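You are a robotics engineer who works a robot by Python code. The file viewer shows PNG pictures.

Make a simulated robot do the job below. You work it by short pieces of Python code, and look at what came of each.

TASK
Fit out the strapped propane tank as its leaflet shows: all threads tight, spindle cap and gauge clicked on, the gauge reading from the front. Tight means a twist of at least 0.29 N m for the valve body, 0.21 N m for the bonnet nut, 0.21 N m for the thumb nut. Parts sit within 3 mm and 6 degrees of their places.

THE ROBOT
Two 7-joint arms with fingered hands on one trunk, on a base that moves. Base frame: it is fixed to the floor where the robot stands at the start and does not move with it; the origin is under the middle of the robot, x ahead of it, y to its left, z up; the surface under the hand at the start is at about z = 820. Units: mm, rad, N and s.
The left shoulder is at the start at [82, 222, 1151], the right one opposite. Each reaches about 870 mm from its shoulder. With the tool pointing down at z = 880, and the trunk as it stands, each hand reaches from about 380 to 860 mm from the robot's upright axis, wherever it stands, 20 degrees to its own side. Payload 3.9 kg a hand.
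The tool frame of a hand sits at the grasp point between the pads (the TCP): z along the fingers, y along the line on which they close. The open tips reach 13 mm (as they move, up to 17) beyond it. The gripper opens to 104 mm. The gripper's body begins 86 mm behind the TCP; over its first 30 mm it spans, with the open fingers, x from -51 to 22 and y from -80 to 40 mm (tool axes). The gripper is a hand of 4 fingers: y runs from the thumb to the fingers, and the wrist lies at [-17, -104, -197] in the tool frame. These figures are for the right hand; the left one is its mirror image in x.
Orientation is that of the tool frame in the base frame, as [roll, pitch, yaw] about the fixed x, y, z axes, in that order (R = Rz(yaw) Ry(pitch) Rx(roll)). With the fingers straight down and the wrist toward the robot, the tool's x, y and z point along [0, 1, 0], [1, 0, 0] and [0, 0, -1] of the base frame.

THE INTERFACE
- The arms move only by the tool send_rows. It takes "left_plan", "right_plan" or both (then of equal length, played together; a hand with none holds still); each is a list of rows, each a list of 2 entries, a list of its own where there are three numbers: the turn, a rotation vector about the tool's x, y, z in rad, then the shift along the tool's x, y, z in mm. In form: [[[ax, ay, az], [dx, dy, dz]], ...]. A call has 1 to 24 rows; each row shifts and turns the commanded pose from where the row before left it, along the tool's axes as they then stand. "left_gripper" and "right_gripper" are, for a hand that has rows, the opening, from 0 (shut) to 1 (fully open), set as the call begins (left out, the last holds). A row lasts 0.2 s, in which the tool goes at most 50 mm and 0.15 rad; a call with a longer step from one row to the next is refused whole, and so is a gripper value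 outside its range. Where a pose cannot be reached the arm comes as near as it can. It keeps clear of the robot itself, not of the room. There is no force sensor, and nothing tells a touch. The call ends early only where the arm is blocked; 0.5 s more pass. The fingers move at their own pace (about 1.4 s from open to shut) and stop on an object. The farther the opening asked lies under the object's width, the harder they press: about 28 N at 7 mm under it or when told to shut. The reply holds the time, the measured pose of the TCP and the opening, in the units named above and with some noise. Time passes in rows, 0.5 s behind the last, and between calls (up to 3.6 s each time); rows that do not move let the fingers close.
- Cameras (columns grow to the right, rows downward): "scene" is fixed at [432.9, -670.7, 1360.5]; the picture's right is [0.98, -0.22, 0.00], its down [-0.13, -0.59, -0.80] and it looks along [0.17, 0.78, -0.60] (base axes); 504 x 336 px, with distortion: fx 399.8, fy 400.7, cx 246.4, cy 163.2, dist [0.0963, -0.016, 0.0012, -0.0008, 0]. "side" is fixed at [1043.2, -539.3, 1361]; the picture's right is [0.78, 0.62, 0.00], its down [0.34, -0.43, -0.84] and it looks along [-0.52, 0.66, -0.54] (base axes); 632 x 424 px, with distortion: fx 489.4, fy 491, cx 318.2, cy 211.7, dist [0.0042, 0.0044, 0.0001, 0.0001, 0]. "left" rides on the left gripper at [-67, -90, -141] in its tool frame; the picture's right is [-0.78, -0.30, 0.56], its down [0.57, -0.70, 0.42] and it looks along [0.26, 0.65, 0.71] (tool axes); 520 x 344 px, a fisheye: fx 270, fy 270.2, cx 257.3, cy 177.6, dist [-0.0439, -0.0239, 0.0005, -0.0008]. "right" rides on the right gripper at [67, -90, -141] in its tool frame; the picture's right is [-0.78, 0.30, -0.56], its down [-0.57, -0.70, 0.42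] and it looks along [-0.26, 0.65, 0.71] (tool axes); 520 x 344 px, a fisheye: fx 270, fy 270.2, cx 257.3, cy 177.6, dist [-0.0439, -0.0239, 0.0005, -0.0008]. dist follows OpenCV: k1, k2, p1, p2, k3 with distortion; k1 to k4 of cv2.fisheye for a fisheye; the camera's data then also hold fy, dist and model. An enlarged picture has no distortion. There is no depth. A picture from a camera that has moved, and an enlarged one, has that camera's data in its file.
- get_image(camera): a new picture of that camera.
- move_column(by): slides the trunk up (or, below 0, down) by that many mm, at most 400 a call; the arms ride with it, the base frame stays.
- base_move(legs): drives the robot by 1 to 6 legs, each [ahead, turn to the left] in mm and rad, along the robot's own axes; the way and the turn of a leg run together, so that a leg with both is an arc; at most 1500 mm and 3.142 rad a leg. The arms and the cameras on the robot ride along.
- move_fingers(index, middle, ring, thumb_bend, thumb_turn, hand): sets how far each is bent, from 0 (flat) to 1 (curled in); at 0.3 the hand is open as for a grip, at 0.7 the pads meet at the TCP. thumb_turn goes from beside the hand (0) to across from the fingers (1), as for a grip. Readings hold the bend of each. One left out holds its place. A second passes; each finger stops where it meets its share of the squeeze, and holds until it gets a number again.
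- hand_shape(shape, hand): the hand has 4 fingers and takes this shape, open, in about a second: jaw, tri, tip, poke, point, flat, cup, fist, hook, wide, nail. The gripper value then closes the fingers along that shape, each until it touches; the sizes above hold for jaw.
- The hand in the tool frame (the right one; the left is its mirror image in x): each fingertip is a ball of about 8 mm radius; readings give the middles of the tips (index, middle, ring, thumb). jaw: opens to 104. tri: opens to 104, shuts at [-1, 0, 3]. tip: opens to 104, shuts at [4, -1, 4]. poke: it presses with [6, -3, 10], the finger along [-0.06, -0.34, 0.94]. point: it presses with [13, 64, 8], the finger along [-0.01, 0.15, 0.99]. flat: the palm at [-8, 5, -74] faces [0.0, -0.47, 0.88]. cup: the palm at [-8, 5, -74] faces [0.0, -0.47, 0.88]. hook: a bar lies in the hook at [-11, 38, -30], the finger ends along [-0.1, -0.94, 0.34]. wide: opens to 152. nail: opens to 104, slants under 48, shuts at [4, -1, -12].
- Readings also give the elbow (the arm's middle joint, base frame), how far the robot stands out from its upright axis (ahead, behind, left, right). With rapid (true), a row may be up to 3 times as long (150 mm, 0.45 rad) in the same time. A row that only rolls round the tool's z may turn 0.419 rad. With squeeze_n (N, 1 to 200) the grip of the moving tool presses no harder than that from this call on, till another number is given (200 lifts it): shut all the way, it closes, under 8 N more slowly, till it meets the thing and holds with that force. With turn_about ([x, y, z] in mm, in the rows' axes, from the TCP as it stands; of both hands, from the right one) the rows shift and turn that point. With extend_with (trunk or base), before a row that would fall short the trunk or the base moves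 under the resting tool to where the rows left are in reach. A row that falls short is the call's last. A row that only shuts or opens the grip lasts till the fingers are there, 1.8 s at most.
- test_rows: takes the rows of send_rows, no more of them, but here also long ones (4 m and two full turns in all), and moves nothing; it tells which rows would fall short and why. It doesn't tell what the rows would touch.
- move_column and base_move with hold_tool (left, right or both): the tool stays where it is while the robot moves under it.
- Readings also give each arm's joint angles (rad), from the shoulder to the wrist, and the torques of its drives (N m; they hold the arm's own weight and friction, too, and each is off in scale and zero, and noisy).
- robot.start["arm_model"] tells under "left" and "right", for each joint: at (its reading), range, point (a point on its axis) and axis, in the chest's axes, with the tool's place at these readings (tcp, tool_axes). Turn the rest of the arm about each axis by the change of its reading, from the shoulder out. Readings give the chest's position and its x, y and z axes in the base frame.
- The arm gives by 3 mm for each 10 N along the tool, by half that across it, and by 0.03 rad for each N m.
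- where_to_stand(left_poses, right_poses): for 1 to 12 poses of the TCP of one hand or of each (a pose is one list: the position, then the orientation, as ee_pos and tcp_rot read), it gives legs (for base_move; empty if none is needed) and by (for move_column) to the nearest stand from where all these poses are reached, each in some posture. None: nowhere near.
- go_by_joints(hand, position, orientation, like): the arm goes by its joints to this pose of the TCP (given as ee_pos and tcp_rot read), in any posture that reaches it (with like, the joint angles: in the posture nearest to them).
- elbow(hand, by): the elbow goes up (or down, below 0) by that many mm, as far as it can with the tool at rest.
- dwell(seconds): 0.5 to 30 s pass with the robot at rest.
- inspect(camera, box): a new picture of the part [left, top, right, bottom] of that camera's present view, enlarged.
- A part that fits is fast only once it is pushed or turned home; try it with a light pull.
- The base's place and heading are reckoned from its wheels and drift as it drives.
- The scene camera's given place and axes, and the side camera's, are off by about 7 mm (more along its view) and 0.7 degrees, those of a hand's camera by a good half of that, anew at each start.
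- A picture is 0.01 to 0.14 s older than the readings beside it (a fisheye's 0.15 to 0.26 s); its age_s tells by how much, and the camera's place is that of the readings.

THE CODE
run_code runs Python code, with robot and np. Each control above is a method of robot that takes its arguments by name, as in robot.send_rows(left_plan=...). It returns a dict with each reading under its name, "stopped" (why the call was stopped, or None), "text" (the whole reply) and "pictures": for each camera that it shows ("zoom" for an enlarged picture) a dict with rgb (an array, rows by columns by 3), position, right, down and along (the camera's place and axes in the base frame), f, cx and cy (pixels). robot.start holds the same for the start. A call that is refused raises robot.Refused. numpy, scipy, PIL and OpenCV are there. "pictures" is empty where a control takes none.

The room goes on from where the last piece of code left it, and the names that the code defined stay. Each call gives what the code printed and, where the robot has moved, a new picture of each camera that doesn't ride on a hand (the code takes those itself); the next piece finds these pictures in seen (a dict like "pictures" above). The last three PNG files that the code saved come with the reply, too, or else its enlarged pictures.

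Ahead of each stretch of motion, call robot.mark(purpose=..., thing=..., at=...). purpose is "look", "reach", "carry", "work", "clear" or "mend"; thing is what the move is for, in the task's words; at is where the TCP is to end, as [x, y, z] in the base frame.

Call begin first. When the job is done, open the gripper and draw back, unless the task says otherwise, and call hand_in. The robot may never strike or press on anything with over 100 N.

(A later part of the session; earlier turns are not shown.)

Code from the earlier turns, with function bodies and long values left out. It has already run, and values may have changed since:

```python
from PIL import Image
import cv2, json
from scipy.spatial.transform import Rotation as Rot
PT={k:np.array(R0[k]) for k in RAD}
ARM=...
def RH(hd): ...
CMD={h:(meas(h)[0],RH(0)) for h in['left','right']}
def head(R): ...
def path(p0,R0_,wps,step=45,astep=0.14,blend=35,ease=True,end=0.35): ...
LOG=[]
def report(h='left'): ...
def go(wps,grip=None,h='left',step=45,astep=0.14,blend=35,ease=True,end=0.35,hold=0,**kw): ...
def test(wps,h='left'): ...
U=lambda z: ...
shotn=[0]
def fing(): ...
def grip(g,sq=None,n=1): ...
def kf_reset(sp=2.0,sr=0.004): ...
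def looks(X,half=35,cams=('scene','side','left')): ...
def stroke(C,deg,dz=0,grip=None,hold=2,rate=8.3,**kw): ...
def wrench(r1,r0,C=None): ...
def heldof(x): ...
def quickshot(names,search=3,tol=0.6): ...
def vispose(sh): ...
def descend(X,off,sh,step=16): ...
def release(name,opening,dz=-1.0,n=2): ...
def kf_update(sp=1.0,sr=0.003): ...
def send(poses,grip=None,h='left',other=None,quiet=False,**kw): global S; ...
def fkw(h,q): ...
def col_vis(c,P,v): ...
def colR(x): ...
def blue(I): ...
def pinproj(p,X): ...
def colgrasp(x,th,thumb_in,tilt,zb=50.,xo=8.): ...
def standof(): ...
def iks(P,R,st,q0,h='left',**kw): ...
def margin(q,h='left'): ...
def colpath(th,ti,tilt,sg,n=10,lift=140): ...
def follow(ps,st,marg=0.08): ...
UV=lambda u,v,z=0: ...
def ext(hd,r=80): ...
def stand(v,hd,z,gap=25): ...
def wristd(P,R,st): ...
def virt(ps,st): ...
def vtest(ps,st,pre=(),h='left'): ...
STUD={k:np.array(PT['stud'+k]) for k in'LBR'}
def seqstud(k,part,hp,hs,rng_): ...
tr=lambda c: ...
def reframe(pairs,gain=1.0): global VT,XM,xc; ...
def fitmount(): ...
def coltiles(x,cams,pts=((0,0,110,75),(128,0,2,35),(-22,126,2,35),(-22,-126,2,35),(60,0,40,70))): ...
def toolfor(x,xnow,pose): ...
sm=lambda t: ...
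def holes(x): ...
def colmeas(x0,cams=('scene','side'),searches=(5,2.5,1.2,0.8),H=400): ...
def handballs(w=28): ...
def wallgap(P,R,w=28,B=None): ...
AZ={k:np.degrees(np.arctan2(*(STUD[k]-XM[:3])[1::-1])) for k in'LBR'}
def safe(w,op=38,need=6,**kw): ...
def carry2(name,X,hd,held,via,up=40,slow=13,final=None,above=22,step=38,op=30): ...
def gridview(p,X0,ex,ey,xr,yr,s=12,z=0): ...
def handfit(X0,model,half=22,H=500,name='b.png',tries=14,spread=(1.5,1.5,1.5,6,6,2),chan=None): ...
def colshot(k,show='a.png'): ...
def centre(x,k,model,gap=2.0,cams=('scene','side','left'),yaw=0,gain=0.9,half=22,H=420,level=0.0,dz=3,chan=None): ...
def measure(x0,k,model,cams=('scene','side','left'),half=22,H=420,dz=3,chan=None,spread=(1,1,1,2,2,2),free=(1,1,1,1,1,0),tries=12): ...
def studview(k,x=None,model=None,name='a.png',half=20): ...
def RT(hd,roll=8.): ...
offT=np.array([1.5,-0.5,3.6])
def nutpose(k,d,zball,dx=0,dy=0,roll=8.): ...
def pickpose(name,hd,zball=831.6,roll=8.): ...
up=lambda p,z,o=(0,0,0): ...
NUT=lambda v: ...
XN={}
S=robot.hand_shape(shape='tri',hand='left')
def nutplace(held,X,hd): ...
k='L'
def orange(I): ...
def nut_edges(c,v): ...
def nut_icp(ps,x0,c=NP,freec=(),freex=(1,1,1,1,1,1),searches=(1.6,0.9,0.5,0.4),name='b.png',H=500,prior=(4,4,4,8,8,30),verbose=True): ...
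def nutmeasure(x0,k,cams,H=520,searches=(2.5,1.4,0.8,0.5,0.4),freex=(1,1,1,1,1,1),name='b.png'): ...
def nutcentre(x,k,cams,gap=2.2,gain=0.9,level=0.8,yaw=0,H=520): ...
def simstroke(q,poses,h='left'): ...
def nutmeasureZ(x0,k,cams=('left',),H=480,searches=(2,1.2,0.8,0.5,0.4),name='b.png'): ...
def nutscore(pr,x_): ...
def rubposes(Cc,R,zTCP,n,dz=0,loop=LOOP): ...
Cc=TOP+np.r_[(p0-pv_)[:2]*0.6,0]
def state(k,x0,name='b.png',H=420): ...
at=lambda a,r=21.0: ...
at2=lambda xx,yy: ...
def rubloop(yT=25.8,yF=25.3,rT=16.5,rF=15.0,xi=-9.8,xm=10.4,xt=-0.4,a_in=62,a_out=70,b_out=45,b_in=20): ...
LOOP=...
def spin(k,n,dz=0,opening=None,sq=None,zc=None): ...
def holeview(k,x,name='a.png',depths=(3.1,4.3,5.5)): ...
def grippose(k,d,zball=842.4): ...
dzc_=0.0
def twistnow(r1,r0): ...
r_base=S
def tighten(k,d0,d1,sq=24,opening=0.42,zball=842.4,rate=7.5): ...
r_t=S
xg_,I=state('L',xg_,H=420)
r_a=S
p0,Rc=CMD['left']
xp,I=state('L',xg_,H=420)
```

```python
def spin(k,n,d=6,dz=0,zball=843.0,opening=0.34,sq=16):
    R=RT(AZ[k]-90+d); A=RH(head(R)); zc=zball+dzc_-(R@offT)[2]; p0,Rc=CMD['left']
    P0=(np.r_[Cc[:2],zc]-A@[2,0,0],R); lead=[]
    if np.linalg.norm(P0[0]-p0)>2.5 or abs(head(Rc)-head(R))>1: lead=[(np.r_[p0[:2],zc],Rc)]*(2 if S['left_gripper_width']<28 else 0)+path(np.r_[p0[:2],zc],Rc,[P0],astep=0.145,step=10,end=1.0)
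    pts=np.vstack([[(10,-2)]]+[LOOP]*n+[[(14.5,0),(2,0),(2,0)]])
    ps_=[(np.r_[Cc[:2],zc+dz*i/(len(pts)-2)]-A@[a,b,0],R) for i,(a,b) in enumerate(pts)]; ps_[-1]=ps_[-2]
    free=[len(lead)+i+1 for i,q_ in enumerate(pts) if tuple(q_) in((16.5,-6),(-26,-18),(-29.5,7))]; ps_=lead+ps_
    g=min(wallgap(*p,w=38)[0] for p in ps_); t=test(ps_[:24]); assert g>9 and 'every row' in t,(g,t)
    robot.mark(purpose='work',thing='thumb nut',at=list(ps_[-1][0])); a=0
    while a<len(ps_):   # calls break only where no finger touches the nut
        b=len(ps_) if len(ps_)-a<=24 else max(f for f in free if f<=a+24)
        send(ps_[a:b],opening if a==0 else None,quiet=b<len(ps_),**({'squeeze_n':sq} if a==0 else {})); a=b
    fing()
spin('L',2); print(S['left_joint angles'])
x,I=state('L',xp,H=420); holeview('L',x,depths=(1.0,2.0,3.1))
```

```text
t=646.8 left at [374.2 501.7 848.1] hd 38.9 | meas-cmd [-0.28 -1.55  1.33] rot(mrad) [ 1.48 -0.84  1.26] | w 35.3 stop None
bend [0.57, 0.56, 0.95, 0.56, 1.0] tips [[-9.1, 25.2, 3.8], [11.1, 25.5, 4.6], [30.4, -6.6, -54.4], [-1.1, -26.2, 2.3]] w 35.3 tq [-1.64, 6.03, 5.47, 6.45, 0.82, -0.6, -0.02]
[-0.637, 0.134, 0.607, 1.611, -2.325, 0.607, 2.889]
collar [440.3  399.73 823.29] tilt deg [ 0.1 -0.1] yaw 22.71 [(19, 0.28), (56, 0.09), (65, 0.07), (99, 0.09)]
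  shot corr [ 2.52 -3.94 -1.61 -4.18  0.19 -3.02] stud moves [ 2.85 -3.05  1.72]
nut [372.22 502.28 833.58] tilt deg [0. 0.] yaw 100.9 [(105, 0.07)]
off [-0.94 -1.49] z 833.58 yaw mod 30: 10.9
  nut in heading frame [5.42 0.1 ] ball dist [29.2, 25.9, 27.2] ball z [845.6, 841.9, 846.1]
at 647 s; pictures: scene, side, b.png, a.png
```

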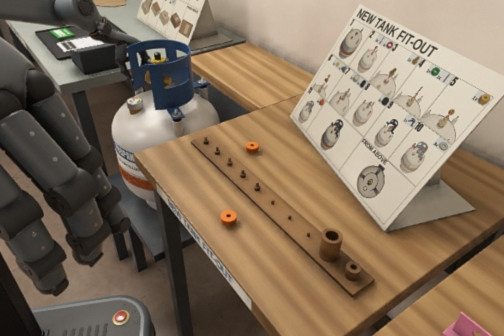

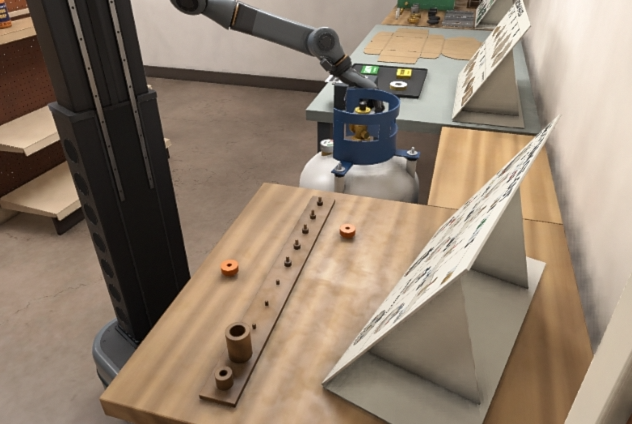

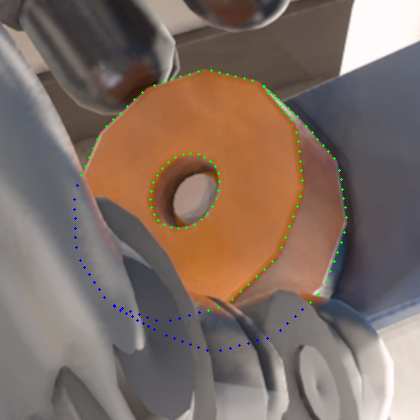

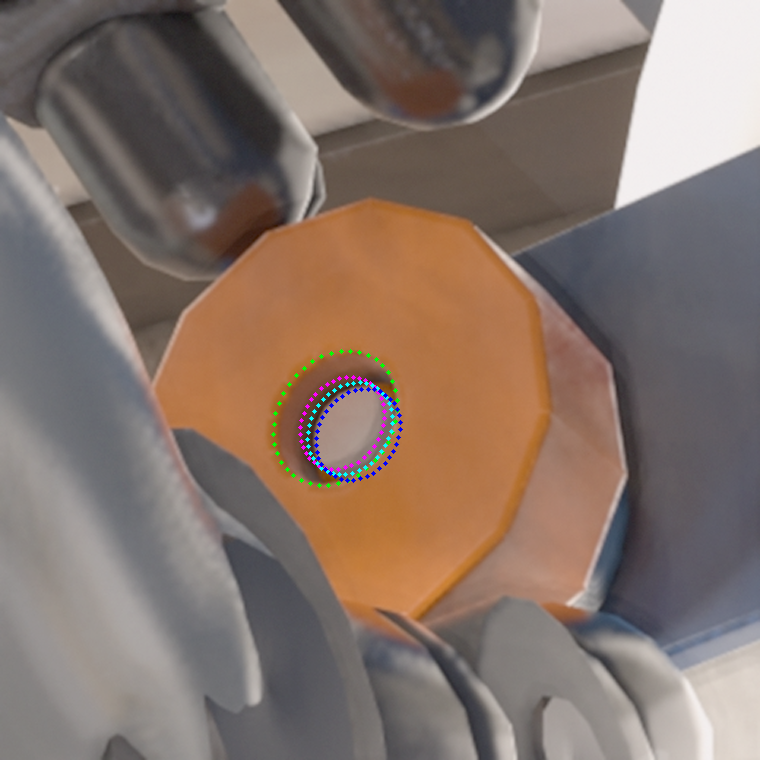

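```python
tighten('L',16,-18,sq=28); r_t=S; twistnow(r_t,r_base)
xg_,I=state('L',x,H=480)
```

```text
t=651.6 left at [374.8 503.6 849. ] hd 15.6 | meas-cmd [0.28 0.19 2.83] rot(mrad) [ 0.31 -2.58 13.28] | w 15.9 stop None
bend [0.64, 0.65, 1.0, 0.6, 0.99] tips [[-8.5, 14.0, 3.9], [10.7, 13.0, 3.6], [30.3, -5.3, -64.3], [-3.9, -20.0, 3.8]] w 15.9 tq [-2.16, 6.45, 5.27, 5.65, 0.54, 0.5, -0.25]
hand pushes: F [-1.77 -2.15 -0.58] M [ 0.07 -0.05 -0.3 ] +- [0.22 0.22 0.14] resid [-0.1  -0.83  0.16  0.15 -0.   -0.01 -0.  ]
  wrist twist mrad [-4.4  0.9 12.7]
collar [443.16 396.96 825.47] tilt deg [-0.07  0.01] yaw 22.83 [(16, 0.14), (36, 0.09), (61, 0.09), (82, 0.08)]
  shot corr [ 0.48 -0.24  0.25 -0.97 -1.29 -1.12] stud moves [ 0.16 -0.21 -0.26]
nut [372.28 503.17 832.67] tilt deg [0. 0.] yaw 112.7 [(72, 0.07)]
off [-0.88 -0.6 ] z 832.67 yaw mod 30: 22.7
  nut in heading frame [ 0.45 -0.61] ball dist [17.4, 16.7, 20.0] ball z [844.9, 842.5, 844.3]
at 652 s; pictures: scene, side, b.png
```

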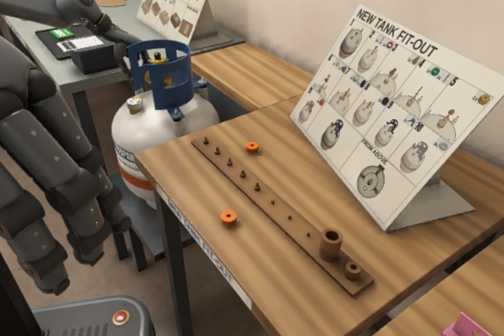

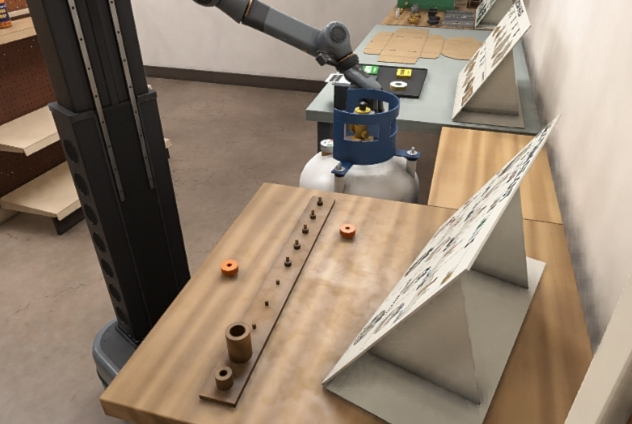

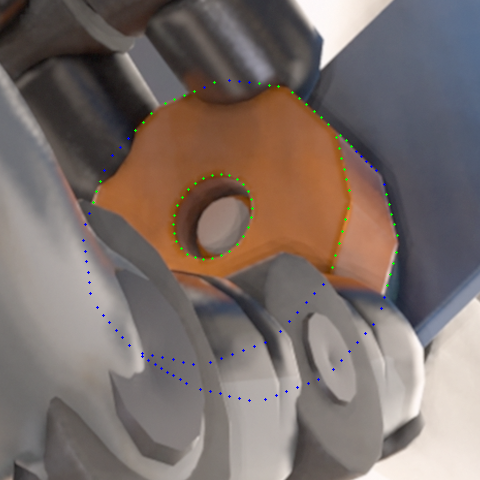

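```python
print(k,Cc,dzc_,head(CMD['left'][1]))
tighten('L',12,-18,sq=28)
r_t=S
w=twistnow(r_t,r_base)
print(S['left_joint torques'],r_base['left_joint torques'])
xg2_,im=state('L',xg_)
```

```text
L [373.22 504.81 845.1 ] 0.0 14.798899595272289
t=658.7 left at [375.4 501.9 847.4] hd 15.7 | meas-cmd [ 0.88 -1.51  1.23] rot(mrad) [ 2.69  0.12 15.  ] | w 16.3 stop None
bend [0.64, 0.65, 1.0, 0.61, 0.98] tips [[-7.9, 14.8, 3.3], [11.3, 15.1, 2.9], [30.0, -3.5, -65.0], [-4.7, -18.7, 2.9]] w 16.3 tq [-0.43, 8.36, 6.88, 7.32, 1.1, -0.29, -0.25]
hand pushes: F [0.53 0.18 2.63] M [ 0.07 -0.05 -0.33] +- [0.22 0.22 0.14] resid [-0.19 -0.55  0.02  0.12  0.01 -0.02 -0.  ]
  wrist twist mrad [-2.   3.6 14.5]
[-0.43, 8.36, 6.88, 7.32, 1.1, -0.29, -0.25] [-1.16, 8.05, 6.38, 5.92, 0.89, -0.2, 0.01]
collar [442.11 396.65 825.44] tilt deg [-0.1   0.04] yaw 22.83 [(17, 0.19), (36, 0.08), (64, 0.09), (82, 0.06)]
  shot corr [ 0.23 -0.93  0.91 -0.51 -1.78 -1.09] stud moves [ 1.2   0.1  -0.22]
nut [372.96 503.7  831.46] tilt deg [0. 0.] yaw 138.6 [(76, 0.08)]
off [-0.19 -0.07] z 831.46 yaw mod 30: 18.6
  nut in heading frame [ 0.86 -0.61] ball dist [17.9, 18.6, 19.0] ball z [845.4, 843.1, 845.3]
at 659 s; pictures: scene, side, b.png
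```

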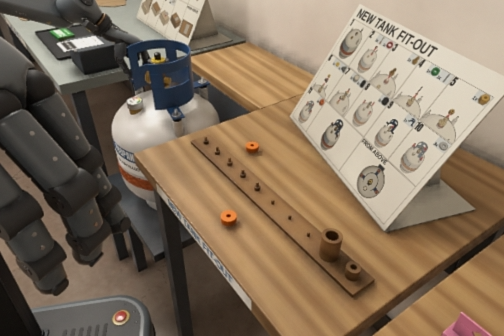

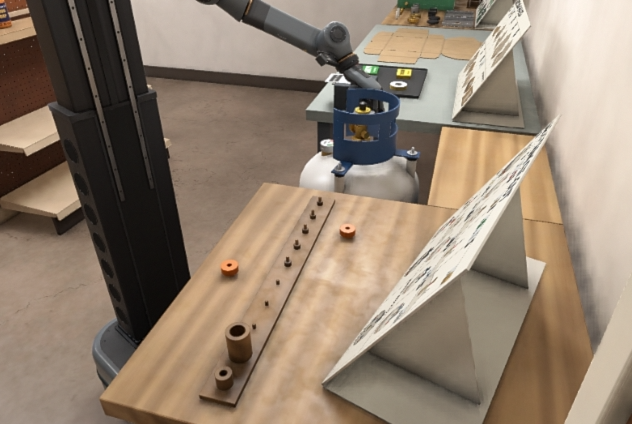

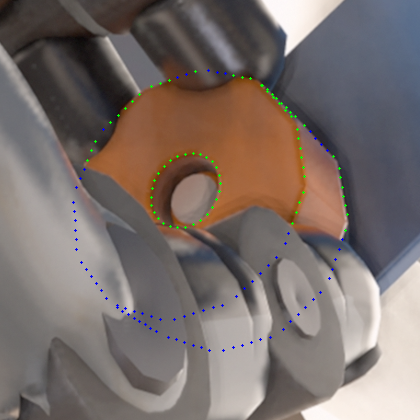

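```python
for c,s in LOG[-75:]:
    print('%.1f'%s['time'],c[0].round(1),round(head(c[1]),1),s['left_gripper_width'],np.round(s['left_joint angles'],2),s['chest position'][2])
print(ARM['left']['rg'])
```

```text
506.2 [551.6  54.7 864.1] -158.0 36.3 [ 0.96  0.61 -1.28  1.09 -1.31  1.51  0.98] 1294.6
507.7 [553.2  53.9 828.5] -158.0 34.7 [ 0.93  0.54 -1.3   0.96 -1.32  1.47  0.91] 1294.6
509.0 [556.2  54.6 822.5] -158.0 29.3 [ 0.93  0.52 -1.31  0.92 -1.32  1.47  0.89] 1294.7
510.5 [556.2  54.6 821.9] -158.0 19.4 [ 0.93  0.52 -1.31  0.92 -1.32  1.47  0.89] 1294.6
511.9 [556.2  54.6 849.9] -158.0 17.5 [ 0.95  0.57 -1.29  1.02 -1.31  1.5   0.94] 1294.6
514.7 [469.9 266.4 846.4] -168.0 17.5 [ 0.72  1.18 -1.29  1.51 -1.38  1.47  0.65] 1294.6
515.7 [470.1 264.5 844.8] -171.0 17.5 [ 0.73  1.16 -1.3   1.5  -1.41  1.49  0.62] 1294.6
517.2 [469.8 264.4 836.8] -171.0 17.7 [ 0.73  1.15 -1.3   1.48 -1.41  1.48  0.61] 1294.6
518.1 [469.8 264.4 826. ] -171.0 17.7 [ 0.72  1.12 -1.31  1.45 -1.42  1.47  0.6 ] 1294.6
519.5 [469.8 264.4 826. ] -171.0 33.3 [ 0.72  1.13 -1.31  1.45 -1.42  1.47  0.6 ] 1294.6
522.4 [590.  -12.9 859.3] -108.0 33.3 [ 0.88  0.62 -1.22  1.15 -1.29  1.    1.7 ] 1294.6
523.6 [590.7 -13.1 831.5] -108.0 33.3 [ 0.85  0.57 -1.22  1.07 -1.28  0.99  1.63] 1294.6
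525.5 [590.7 -13.1 831.5] -108.0 17.5 [ 0.85  0.57 -1.22  1.07 -1.28  0.99  1.63] 1294.6
526.9 [590.7 -13.1 855.5] -108.0 17.8 [ 0.88  0.61 -1.22  1.14 -1.28  1.    1.69] 1294.6
531.2 [565.2 445.4 846.3] -73.0 17.7 [ 0.28  1.33 -0.87  1.09 -0.76  1.03  1.22] 1294.6
532.2 [564.1 443.9 842.2] -73.0 17.7 [ 0.28  1.31 -0.88  1.08 -0.77  1.02  1.21] 1294.6
533.6 [563.5 444.4 835.2] -73.0 17.7 [ 0.28  1.3  -0.88  1.06 -0.77  1.02  1.2 ] 1294.6
534.5 [563.5 444.4 826.2] -73.0 17.7 [ 0.28  1.27 -0.89  1.04 -0.77  1.02  1.18] 1294.6
536.0 [563.5 444.4 826.2] -73.0 32.6 [ 0.28  1.27 -0.89  1.04 -0.77  1.02  1.18] 1294.6
541.0 [606.5 -51.5 859.3] 5.0 32.7 [ 1.3   0.49 -1.91  1.73  0.52 -1.2   2.13] 1293.1
542.1 [606.1 -52.5 831.7] 5.0 32.7 [ 1.27  0.45 -1.95  1.66  0.5  -1.17  2.15] 1293.3
543.4 [606.1 -52.5 830.5] 5.0 18.7 [ 1.27  0.45 -1.95  1.66  0.5  -1.17  2.16] 1293.3
544.8 [606.1 -52.5 854.5] 5.0 15.9 [ 1.3   0.48 -1.92  1.72  0.52 -1.2   2.13] 1293.3
549.9 [372.4 507.8 847.2] 27.0 14.3 [ 1.05  1.99 -2.43  1.94 -0.81 -0.37  2.84] 1293.7
550.9 [371.2 506.3 843.6] 27.0 15.6 [ 1.04  1.98 -2.44  1.94 -0.81 -0.39  2.86] 1293.7
552.2 [371.4 507.4 836.6] 27.0 16.5 [ 1.04  1.95 -2.44  1.92 -0.84 -0.4   2.9 ] 1293.7
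553.5 [372.4 507.2 826.3] 27.0 16.6 [ 1.02  1.9  -2.44  1.88 -0.85 -0.42  2.95] 1293.7
555.1 [372.4 507.2 825.8] 27.0 36.8 [ 1.02  1.89 -2.44  1.88 -0.85 -0.43  2.95] 1293.7
561.4 [656.5 211.5 867.4] 38.0 46.4 [ 1.05  0.86 -2.02  1.56  0.31 -0.96  2.59] 1404.4
562.5 [657.2 211.3 834.6] 38.0 46.4 [ 0.99  0.78 -2.01  1.44  0.29 -0.91  2.6 ] 1404.3
564.4 [657.2 211.3 834.6] 38.0 22.1 [ 0.99  0.78 -2.01  1.44  0.29 -0.91  2.6 ] 1404.3
569.1 [372.4 502.6 866.1] 68.8 21.0 [-0.15  1.54 -1.24  1.87 -0.22 -0.91  2.96] 1405.8
570.8 [371.9 503.5 865.8] 41.9 21.0 [-0.33  1.58 -1.08  1.72 -0.75 -0.61  3.  ] 1404.7
571.9 [375.7 503.3 862.1] 41.9 21.0 [-0.37  1.54 -1.02  1.69 -0.78 -0.6   3.  ] 1405.5
573.6 [375.5 503.4 853.1] 41.9 19.7 [-0.49  1.44 -0.85  1.65 -0.78 -0.56  2.91] 1405.5
574.5 [375.5 503.4 847.6] 41.9 21.6 [-0.55  1.41 -0.76  1.65 -0.78 -0.54  2.86] 1402.0
576.6 [375.5 502.9 848.8] 10.9 18.3 [-0.75  0.67  0.15  1.41 -1.29  0.4   2.11] 1402.3
577.1 [375.5 502.9 848.8] 10.9 17.9 [-0.75  0.67  0.15  1.41 -1.29  0.39  2.12] 1402.3
578.8 [375.5 502.9 848.8] 10.9 51.8 [-0.74  0.67  0.16  1.4  -1.29  0.4   2.1 ] 1402.8
581.1 [374.4 503.3 849.2] 38.8 52.3 [-0.69  0.25  0.52  1.6  -2.3   0.55  3.  ] 1403.2
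586.5 [374.3 503.4 847.8] 38.8 35.3 [-0.65  0.16  0.59  1.61 -2.31  0.6   2.9 ] 1403.2
587.0 [374.3 503.4 847.8] 38.8 35.3 [-0.65  0.16  0.59  1.61 -2.31  0.6   2.9 ] 1403.2
587.9 [380.4 504.1 847.8] 38.8 35.4 [-0.63  0.16  0.6   1.6  -2.32  0.6   2.91] 1403.2
588.6 [377.7 506.6 847.8] 38.8 36.6 [-0.64  0.16  0.6   1.6  -2.3   0.6   2.9 ] 1403.2
589.9 [381.  509.2 847.8] 38.8 36.6 [-0.63  0.17  0.6   1.59 -2.31  0.61  2.9 ] 1402.8
591.0 [378.  513.2 847.8] 38.8 35.6 [-0.63  0.17  0.6   1.58 -2.29  0.6   2.89] 1402.8
596.1 [374.5 503.2 846.4] 38.8 33.4 [-0.64  0.15  0.6   1.6  -2.3   0.59  2.88] 1403.4
600.5 [371.  536.3 846.3] 38.8 35.1 [-0.62  0.22  0.62  1.51 -2.2   0.59  2.81] 1403.0
605.0 [374.5 503.2 846.1] 38.8 34.6 [-0.64  0.14  0.61  1.6  -2.31  0.6   2.87] 1404.1
609.5 [371.  536.3 846.1] 38.8 32.3 [-0.61  0.21  0.64  1.51 -2.2   0.6   2.79] 1403.2
611.4 [374.5 503.2 846.1] 38.8 36.2 [-0.64  0.13  0.61  1.6  -2.3   0.61  2.86] 1403.2
612.4 [375.1 504.4 846.3] 48.8 43.0 [-0.55 -0.04  0.75  1.68 -2.56  0.67  3.01] 1403.2
614.3 [375.1 504.4 846.3] 48.8 20.9 [-0.55 -0.04  0.75  1.68 -2.56  0.67  3.01] 1403.1
616.2 [374.5 503.4 846.2] 14.8 18.8 [-0.64  0.32  0.52  1.44 -1.83  0.68  2.27] 1403.4
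617.8 [374.5 503.4 846.2] 14.8 43.1 [-0.64  0.32  0.52  1.44 -1.83  0.68  2.27] 1403.4
619.4 [375.1 504.4 846.3] 48.8 43.2 [-0.55 -0.05  0.75  1.68 -2.56  0.67  3.  ] 1403.5
621.4 [375.1 504.4 846.3] 48.8 17.4 [-0.55 -0.05  0.75  1.68 -2.56  0.67  3.  ] 1403.5
622.9 [374.5 503.4 846.2] 14.8 17.2 [-0.64  0.31  0.52  1.44 -1.83  0.68  2.27] 1403.7
623.4 [374.5 503.4 846.2] 14.8 17.2 [-0.63  0.31  0.52  1.44 -1.83  0.68  2.27] 1403.7
626.5 [375.1 504.4 846.3] 48.8 43.4 [-0.55 -0.05  0.75  1.68 -2.56  0.67  3.01] 1403.8
628.2 [375.1 504.4 846.3] 48.8 18.2 [-0.55 -0.05  0.75  1.68 -2.56  0.67  3.01] 1403.1
630.2 [374.5 503.4 846.2] 14.8 16.4 [-0.63  0.32  0.52  1.43 -1.82  0.68  2.26] 1402.9
633.5 [375.1 504.4 846.3] 48.8 43.6 [-0.55 -0.05  0.75  1.68 -2.56  0.67  3.01] 1403.7
635.4 [375.1 504.4 846.3] 48.8 18.4 [-0.55 -0.04  0.75  1.68 -2.56  0.67  3.01] 1403.7
636.8 [374.9 503.9 846.2] 33.8 16.6 [-0.61  0.12  0.64  1.57 -2.23  0.65  2.7 ] 1403.7
638.3 [374.5 503.4 846.1] 14.8 16.6 [-0.63  0.32  0.52  1.44 -1.83  0.68  2.26] 1404.2
639.2 [374.5 503.4 850.1] 14.8 16.3 [-0.64  0.32  0.52  1.44 -1.84  0.68  2.27] 1403.9
643.7 [388.2 495.7 846.8] 38.8 35.0 [-0.61  0.13  0.61  1.62 -2.39  0.63  2.94] 1402.5
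646.8 [374.5 503.2 846.8] 38.8 35.3 [-0.64  0.13  0.61  1.61 -2.33  0.61  2.89] 1403.8
647.7 [375.1 504.4 846.3] 48.8 42.7 [-0.55 -0.05  0.75  1.68 -2.55  0.66  3.  ] 1403.4
649.6 [375.1 504.4 846.3] 48.8 21.2 [-0.55 -0.05  0.75  1.68 -2.55  0.66  3.  ] 1403.0
651.6 [374.5 503.4 846.2] 14.8 15.9 [-0.64  0.31  0.52  1.44 -1.84  0.68  2.28] 1402.9
654.5 [375.  504.2 846.3] 44.8 43.1 [-0.61  0.06  0.65  1.66 -2.47  0.62  3.03] 1402.9
656.6 [375.  504.2 846.3] 44.8 18.4 [-0.61  0.06  0.65  1.66 -2.47  0.62  3.02] 1402.9
658.7 [374.5 503.4 846.2] 14.8 16.3 [-0.65  0.34  0.5   1.44 -1.83  0.66  2.3 ] 1402.9
[[-1.15  2.97]
 [-0.4   2.57]
 [-2.57  2.57]
 [ 0.03  2.51]
 [-2.86  2.86]
 [-2.01  2.01]
 [-3.    3.  ]]
at 659 s; pictures: none, as the robot has not moved
```

```python
st=standof(); print(st)
p0,Rc=CMD['left']
for dz in (0,-50,-110):
    s2=st+[0,0,0,dz]
    for hd in(-60,):
        up=[(p0+U(60),Rc),(np.r_[p0[:2],985.],RT(0))]
        ps=[(np.array([520,300,985.]),RT(-30)),(pickpose('tn2',hd)[0]+U(32),RT(hd)),pickpose('tn2',hd),(pickpose('tn2',hd)[0]+U(40),RT(hd)),(np.array([620,330,890.]),RT(hd)),(nutpose('B',12,880)[0],nutpose('B',12,880)[1]),nutpose('B',12,842),nutpose('B',-18,842),nutpose('B',16,842),nutpose('B',6,843,dx=30),nutpose('B',6,843,dx=-17,dy=20),nutpose('B',6,843,dx=-17,dy=-14)]
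        print(dz,hd,vtest(ps,s2,pre=up))
        ps=[(np.array([520,300,985.]),RT(-30)),(pickpose('tn2',hd)[0]+U(32),RT(hd)),(pickpose('tn3',-150)[0]+U(32),RT(-150)),pickpose('tn3',-150),(pickpose('tn3',-150)[0]+U(40),RT(-150)),nutpose('R',12,880),nutpose('R',12,842),nutpose('R',-18,842),nutpose('R',16,842),nutpose('R',6,843,dx=30),nutpose('R',6,843,dx=-17,dy=20),nutpose('R',6,843,dx=-17,dy=-14)]
        print(dz,'R',vtest(ps,s2,pre=up))
q=np.array(S['left_joint angles'])
print(fkw('left',q)[2].round())
```

```text
[  86.9     7.8    -3.36 1402.9 ]
0 -60 10|joint 4 at its end|1.0|0.14
0 R 5, 6, 7, 8|joint 4 at its end|55.0|0.367
-50 -60 OK
-50 R 5, 6, 7|joint 4 at its end|14.0|0.087
-110 -60 OK
-110 R OK
[[ 166.  157. 1403.]
 [ 157.  226. 1407.]
 [ 106.  252. 1342.]
 [  10.  331. 1179.]
 [  62.  403. 1110.]
 [ 261.  517. 1040.]
 [ 295.  520.  996.]]
at 659 s; pictures: scene, side
```

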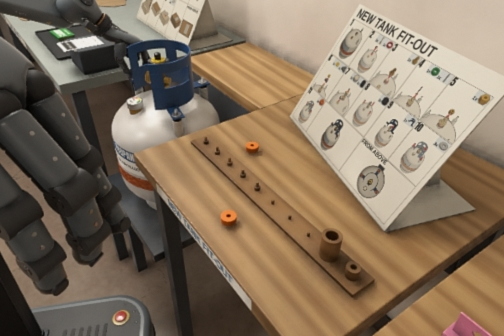

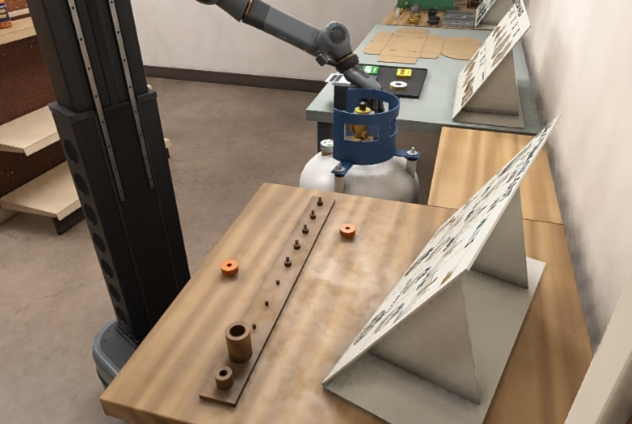

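```python
p0,Rc=CMD['left']; hd=-49
pk=pickpose('tn2',hd); hov=pk[0]+U(34)
out=np.array([np.cos(np.radians(AZ['L'])),np.sin(np.radians(AZ['L'])),0])
w=[(p0+U(30)+2*out,Rc,10),(p0+U(135)+6*out,RT(5),30),(np.array([500,330,995.]),RT(-22),80),(hov+U(110),pk[1])]
try:
    safe(w,op=44)
except AssertionError as e: print('fail')
ps=path(*CMD['left'],w); print(len(ps)); print(np.array([p[0] for p in ps]).round())
```

```text
wall gap 14.2 [-10.  38.  -5.] [372. 507. 942.] every row is in reach
16
[[374. 505. 871.]
 [373. 506. 910.]
 [372. 508. 953.]
 [387. 487. 983.]
 [412. 452. 986.]
 [438. 416. 988.]
 [463. 381. 991.]
 [487. 345. 992.]
 [510. 308. 992.]
 [531. 270. 991.]
 [551. 231. 989.]
 [571. 192. 986.]
 [591. 154. 984.]
 [608. 122. 982.]
 [620.  99. 980.]
 [627.  85. 979.]]
at 659 s; pictures: scene, side
```

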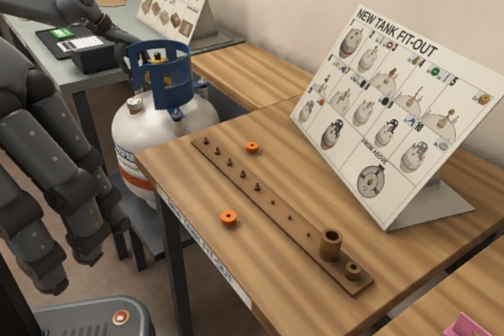

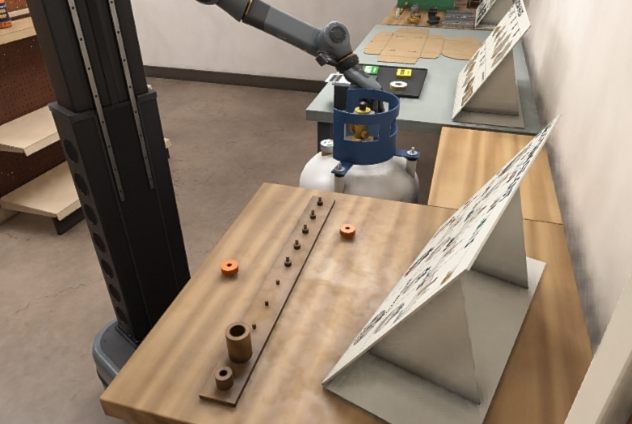

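```python
release('thumb nut',0.44,dz=0,n=2)
w=[(p0+U(30)+2*out,Rc,10),(p0+U(146)+6*out,RT(5),25),(np.array([500,330,997.]),RT(-22),80),(hov+U(110),pk[1])]
safe(w,op=44)
robot.mark(purpose='reach',thing='thumb nut',at=list(hov))
go(w,hold=1)
print(S['left_joint angles'],S['left_elbow'],S['chest position'])
```

```text
wall gap 14.4 [-10.  38.  -5.] [372. 507. 942.] every row is in reach
t=664.1 left at [627.1  85.8 980.1] hd -48.9 | meas-cmd [-0.16  0.61  0.73] rot(mrad) [-1.77  2.93  1.33] | w 46.4 stop None
[0.251, 0.464, -0.253, 1.482, -2.168, 1.129, 2.557] [281.4, 338.7, 1160.9] [86.6, 8.0, 1403.3]
at 664 s; pictures: scene, side
```

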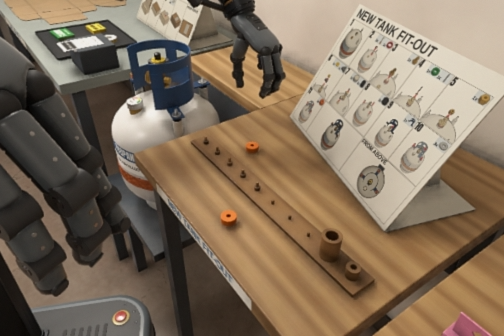

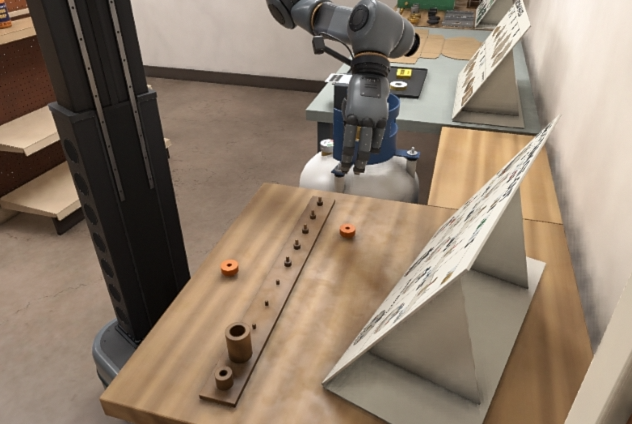

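```python
z0=S['chest position'][2]
S=robot.move_column(by=-110); dz=S['chest position'][2]-z0; print(dz,S['stopped'])
for h in('left','right'): CMD[h]=(CMD[h][0]+U(-110),CMD[h][1])
report('left'); kf_reset(); kf_update(); report('left')
sh=quickshot(['tn2']); print(vispose(sh)[0],CMD['left'][0])
im=robot.get_image(camera='left')['pictures']['left']; Image.fromarray(cv2.resize(im['rgb'],None,fx=2,fy=2,interpolation=cv2.INTER_CUBIC)).save('a.png')
```

```text
-108.89999999999986 None
t=665.9 left at [628.6  84.7 871.5] hd -48.8 | meas-cmd [ 1.34 -0.49  2.13] rot(mrad) [0.2  0.67 3.33] | w 46.4 stop None
t=665.9 left at [628.6  84.7 871.5] hd -48.8 | meas-cmd [ 0.26 -0.09  0.41] rot(mrad) [0.07 0.24 1.18] | w 46.4 stop None
shot 118 {'tn2': [0.7, 0.0]}
  used ['tn2'] [ 0.45  0.08 -0.04 -0.12  0.53 -0.12] [0.01]
[626.16  85.51 871.84] [628.34  84.79 871.09]
at 666 s; pictures: scene, side, a.png
```

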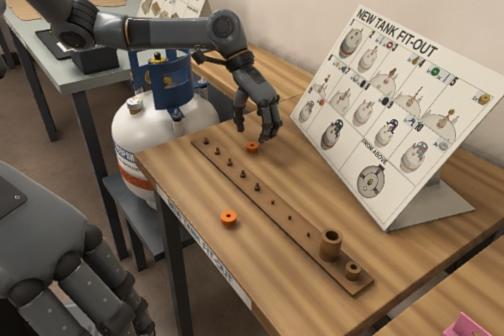

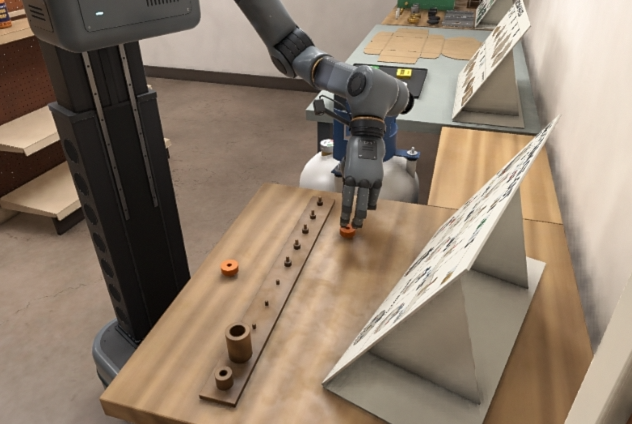

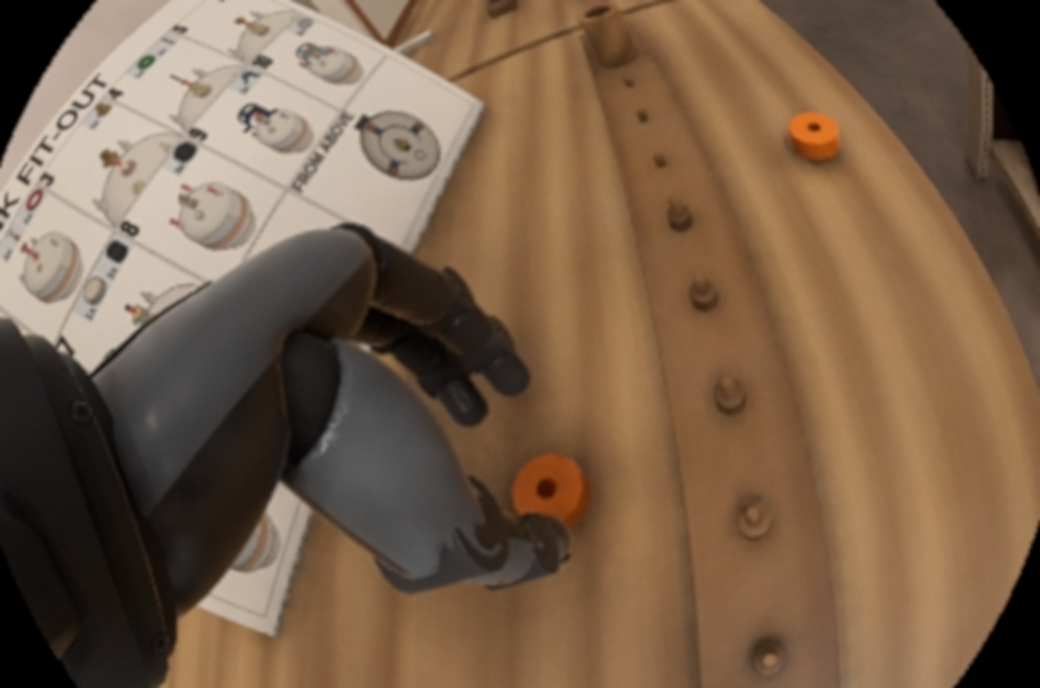

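```python
robot.mark(purpose='reach',thing='thumb nut',at=list(pk[0]))
descend(np.r_[PT['tn2'][:2],831.0],offT,sh)
grip(0,12); 
send([CMD['left']]*2,quiet=True); fing()
shotn[0]+=0
```

```text
vis [626.16  85.51 871.84] d [  1.11  -0.33 -37.07]
t=668.8 left at [628.2  84.  832.8] hd -48.9 | meas-cmd [-1.25 -0.47 -1.22] rot(mrad) [-0.16 -1.29 -0.66] | w 23.8 stop None
bend [0.62, 0.63, 0.96, 0.6, 1.0] tips [[-8.2, 17.4, 4.3], [10.8, 16.7, 3.4], [29.5, -6.8, -54.5], [-0.1, -22.2, 3.2]] w 23.8 tq [11.07, 3.56, 5.06, 5.88, 0.82, -0.12, 0.0]
bend [0.62, 0.63, 0.99, 0.6, 1.0] tips [[-8.2, 17.4, 4.3], [10.8, 16.7, 3.4], [29.7, -7.1, -60.6], [0.4, -21.6, 2.9]] w 22.2 tq [11.53, 2.99, 5.64, 5.46, 0.66, -0.11, -0.02]
at 669 s; pictures: scene, side
```

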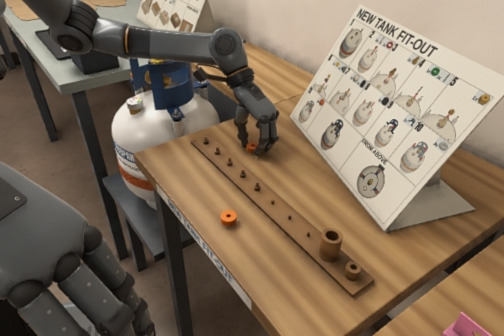

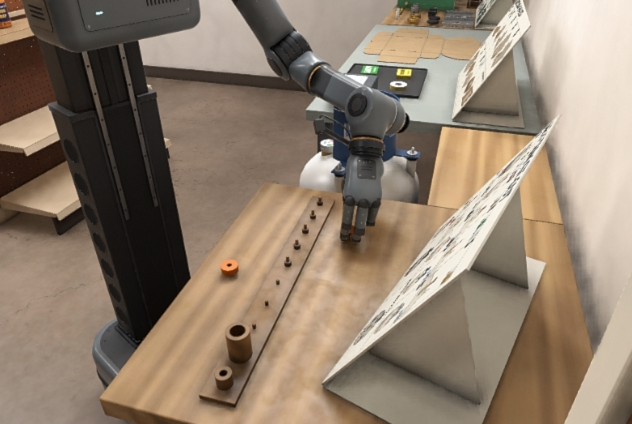

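```python
pr=looks(XN['tn2'][:3]+U(10),26,('left',))
x2=nut_icp(pr,XN['tn2'],searches=(2.5,1.4,0.8,0.5,0.4))
held=heldof(x2); print(held)
k='B'; TOP=STUD[k]; hdB=AZ[k]-90+9
for d in(9,14,18):
    P=nutplace(held,TOP+U(6),AZ[k]-90+d); print(d,P[0],wallgap(*P,w=24))
```

```text
nut [628.49  85.65 819.76] tilt deg [ 0.49 -0.17] yaw 12.3 [(115, 0.03)]
(array([ 2.2 ,  0.72, 13.1 ]), array([-0.15,  0.01, -0.99]))
9 [559.93 446.31 864.41] (np.float64(26.47910996839856), array([-9., 20.,  3.]))
14 [559.88 446.25 864.41] (np.float64(26.94907866392269), array([  0., -26.,  -6.]))
18 [559.85 446.2  864.41] (np.float64(24.767313547797713), array([  0., -31., -16.]))
at 669 s; pictures: b.png
```

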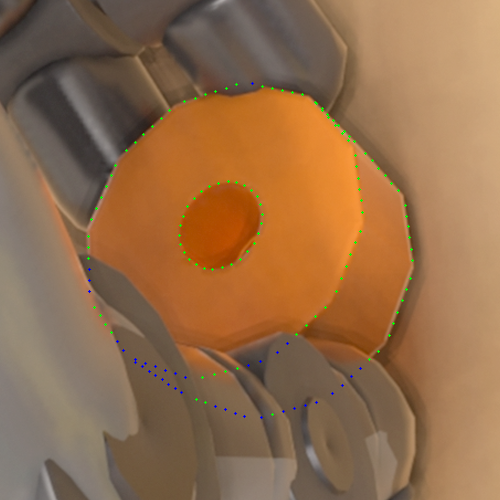

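```python
p0,Rc=CMD['left']; P=nutplace(held,TOP+U(6),hdB); P=(P[0]+[1.2,-0.8,0],P[1])
w=[(p0+U(45),Rc,25),(np.array([612,380,888.]),RT(hdB),50),(P[0]+U(14),P[1],10),P]
safe(w,op=30)
robot.mark(purpose='carry',thing='thumb nut',at=list(P[0]))
go(w,hold=3); fing(); print(S['left_joint angles'],S['left_elbow'],S['chest position'])
x0=np.r_[TOP+U(6),0,0,x2[5]+np.radians(hdB-hd)*100]
xb=nutmeasure(x0,'B',('scene','side','left'),H=460)
```

```text
wall gap 28.5 [-9. 22.  3.] [561. 446. 864.] every row is in reach
t=672.5 left at [559.6 446.6 863.4] hd -58.2 | meas-cmd [-1.53  1.09 -1.01] rot(mrad) [ 1.44  5.61 -0.27] | w 22.0 stop None
bend [0.62, 0.63, 1.0, 0.6, 1.0] tips [[-8.2, 17.4, 4.3], [10.8, 16.7, 3.4], [30.2, -4.8, -63.9], [0.4, -21.6, 2.9]] w 22.0 tq [9.92, 13.05, 7.02, 4.37, 1.16, 0.14, -0.04]
[0.054, 0.841, 0.159, 1.025, -1.641, 1.456, 1.632] [226.9, 441.0, 1104.5] [86.4, 7.1, 1294.4]
collar [443.03 396.92 824.4 ] tilt deg [-0.08 -0.06] yaw 22.77 [(18, 0.32), (65, 0.09), (68, 0.08), (122, 0.07)]
  shot corr [-0.72 -0.42 -0.34 -2.14 -0.3  -2.55] stud moves [0.38 0.31 0.63]
nut [560.76 446.28 849.93] tilt deg [0.01 1.29] yaw 3.1 [(80, 0.09), (21, 0.05), (101, 0.05)]
off [0.18 0.51 4.8 ] z 849.93
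at 673 s; pictures: scene, side, b.png
```

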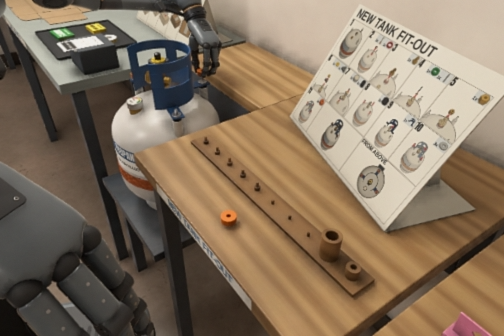

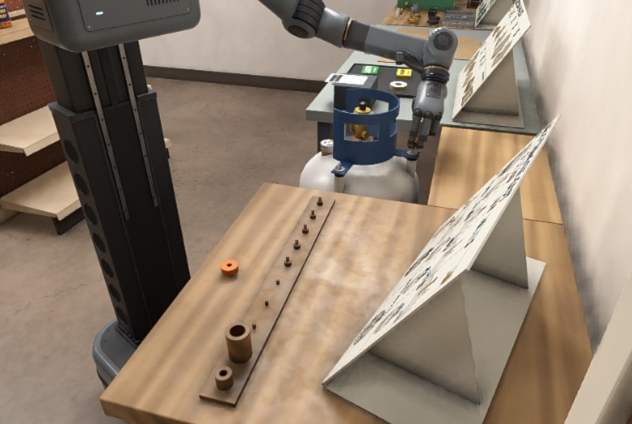

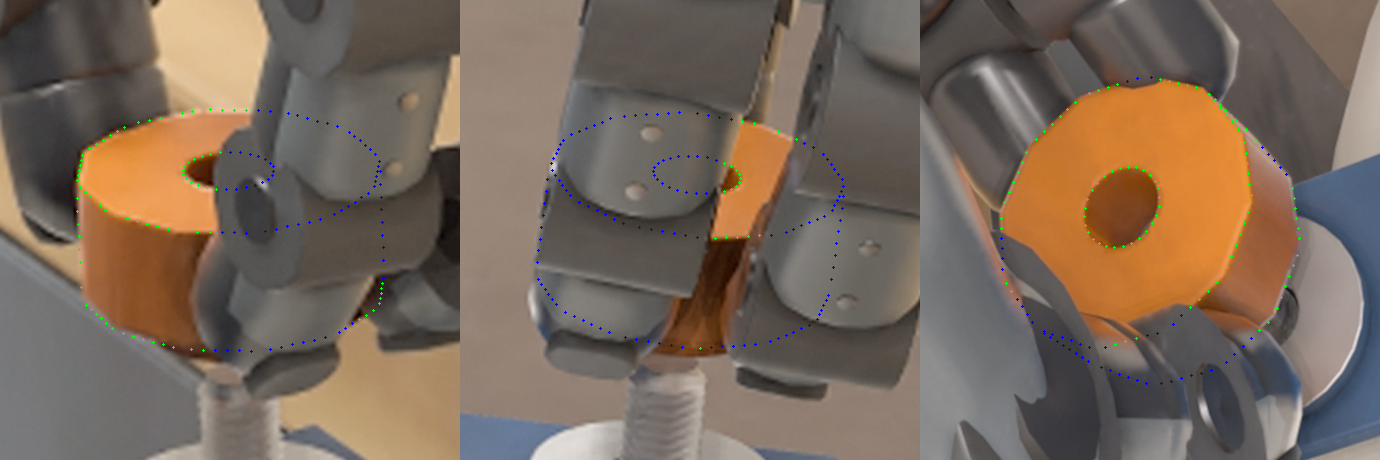

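```python
p0,Rc=CMD['left']; r_a=S
G=Rot.from_rotvec(-0.7*np.r_[xb[3:5],0]/100).as_matrix()
Xn=xb[:3]+(TOP+U(2.3)-xb[:3])*[0.9,0.9,1]; P1=(Xn+G@(p0-xb[:3]),G@Rc); P2=(P1[0]+U(836.0-Xn[2]),P1[1])
robot.mark(purpose='carry',thing='thumb nut',at=list(P2[0]))
send([P1,(P1[0]-U(2),P1[1]),(P1[0]-U(5),P1[1]),(P1[0]-U(8),P1[1]),(P2[0]+U(1),P1[1]),P2,P2,P2]); fing(); r_b=S
wrench(r_b,r_a)
x0=xb.copy(); x0[:3]=np.r_[TOP[:2],837.3]; x0[3:5]=0
xb2=nutmeasure(x0,'B',('scene','side','left'),H=460)
```

```text
t=674.2 left at [560.5 444.7 850.5] hd -58.3 | meas-cmd [-0.24 -0.35  0.02] rot(mrad) [-0.94  1.03 -1.43] | w 21.9 stop None
bend [0.62, 0.63, 1.0, 0.6, 1.0] tips [[-8.2, 17.4, 4.3], [10.8, 16.7, 3.4], [30.2, -4.8, -63.9], [0.4, -21.6, 2.9]] w 21.9 tq [8.62, 12.52, 6.51, 4.42, 1.04, -0.01, 0.0]
hand pushes: F [-0.12 -0.67 -1.67] M [ 0.02 -0.09  0.13] +- [0.21 0.22 0.15] resid [-0.78  0.15 -0.05  0.35  0.02 -0.02 -0.  ]
collar [442.6  396.37 825.67] tilt deg [-0.15 -0.03] yaw 22.84 [(15, 0.2), (55, 0.07), (62, 0.08), (119, 0.07)]
  shot corr [-0.66  0.44  0.56 -2.52 -0.08 -0.66] stud moves [ 0.85  0.68 -0.51]
nut [560.47 446.08 836.92] tilt deg [ 0.43 -0.41] yaw 2.4 [(77, 0.07), (22, 0.05), (107, 0.05)]
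off [-0.11  0.31 -8.21] z 836.92
at 674 s; pictures: scene, side, b.png
```

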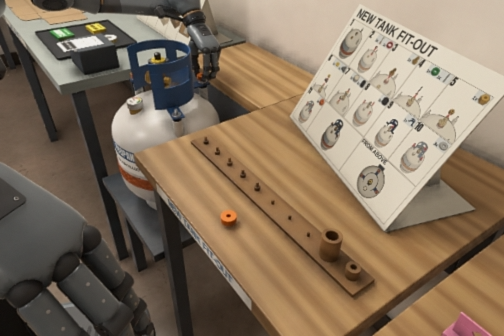

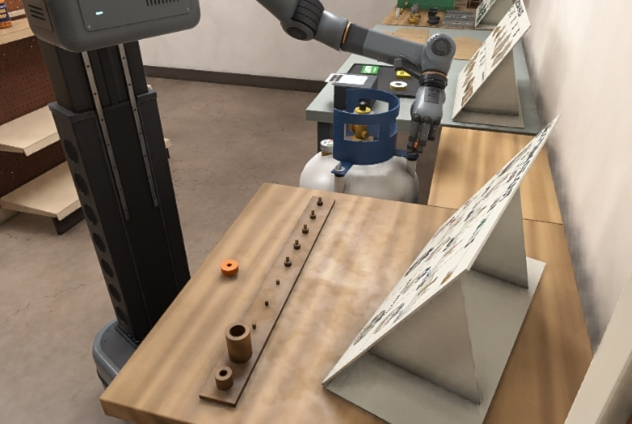

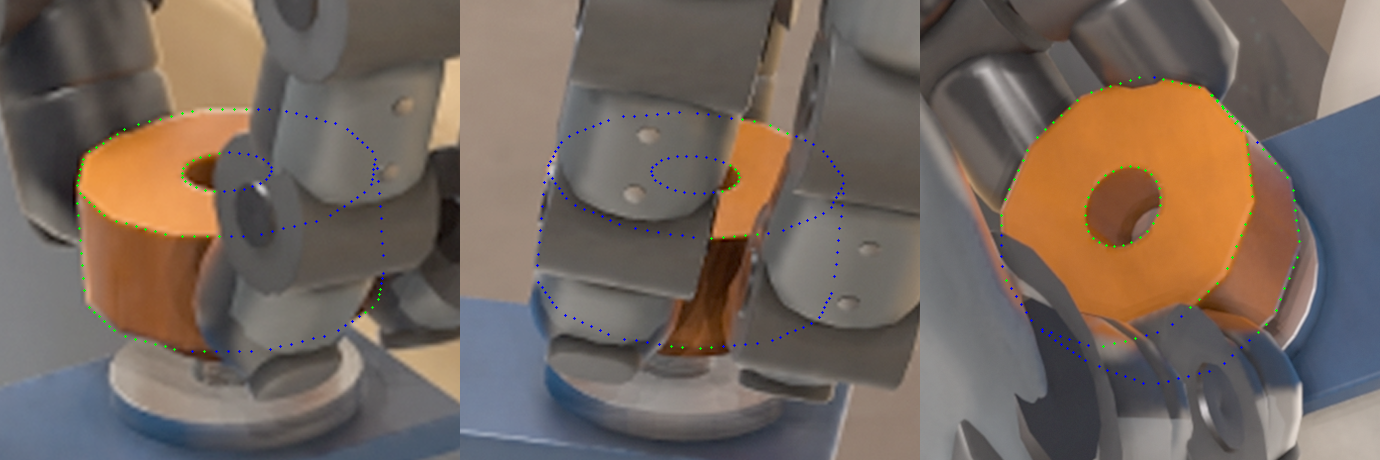

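```python
p0,Rc=CMD['left']; pv_,Rv=vispose(shotn[0]); print('CMD-vis',p0-pv_)
Cc=TOP+np.r_[0.7*(p0-pv_)[:2],0]; print(Cc, p0+Rc@held[0]); dzc_=0.0
robot.mark(purpose='work',thing='thumb nut',at=list(p0-U(1.3)))
send([(p0-U(1.2),Rc)],quiet=True)
stroke(Cc,-30,dz=-0.2,hold=2); fing(); wrench(S,r_a)
x0=xb2.copy(); x0[5]-=np.radians(30)*100
xb3=nutmeasure(x0,'B',('scene','side','left'),H=460)
```

```text
CMD-vis [ 0.98 -1.29  0.1 ]
[561.27 444.87 845.13] [561.6  444.51 837.21]
t=676.1 left at [560.4 444.6 850.4] hd -88.0 | meas-cmd [-0.5  -0.69  1.32] rot(mrad) [-3.25  0.27  3.57] | w 21.8 stop None
bend [0.62, 0.64, 1.0, 0.6, 1.0] tips [[-8.2, 17.4, 4.3], [10.7, 15.3, 3.0], [30.2, -4.8, -63.9], [0.4, -21.6, 2.9]] w 21.8 tq [10.52, 11.95, 4.95, 3.29, 0.47, 0.22, -0.06]
hand pushes: F [-0.27 -0.68 -3.14] M [ 0.14  0.27 -0.22] +- [0.2  0.22 0.13] resid [ 1.97  0.06 -0.9  -0.6  -0.06  0.02  0.  ]
collar [442.38 397.52 825.71] tilt deg [0.06 0.03] yaw 22.77 [(16, 0.15), (44, 0.04), (66, 0.04), (103, 0.07)]
  shot corr [-0.25  0.64  0.79  0.14 -2.59 -2.26] stud moves [ 1.   -0.25 -0.6 ]
nut [560.68 445.98 836.77] tilt deg [ 0.34 -1.3 ] yaw -23.0 [(35, 0.11), (41, 0.06), (99, 0.05)]
off [ 0.11  0.21 -8.36] z 836.77
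at 676 s; pictures: scene, side, b.png
```

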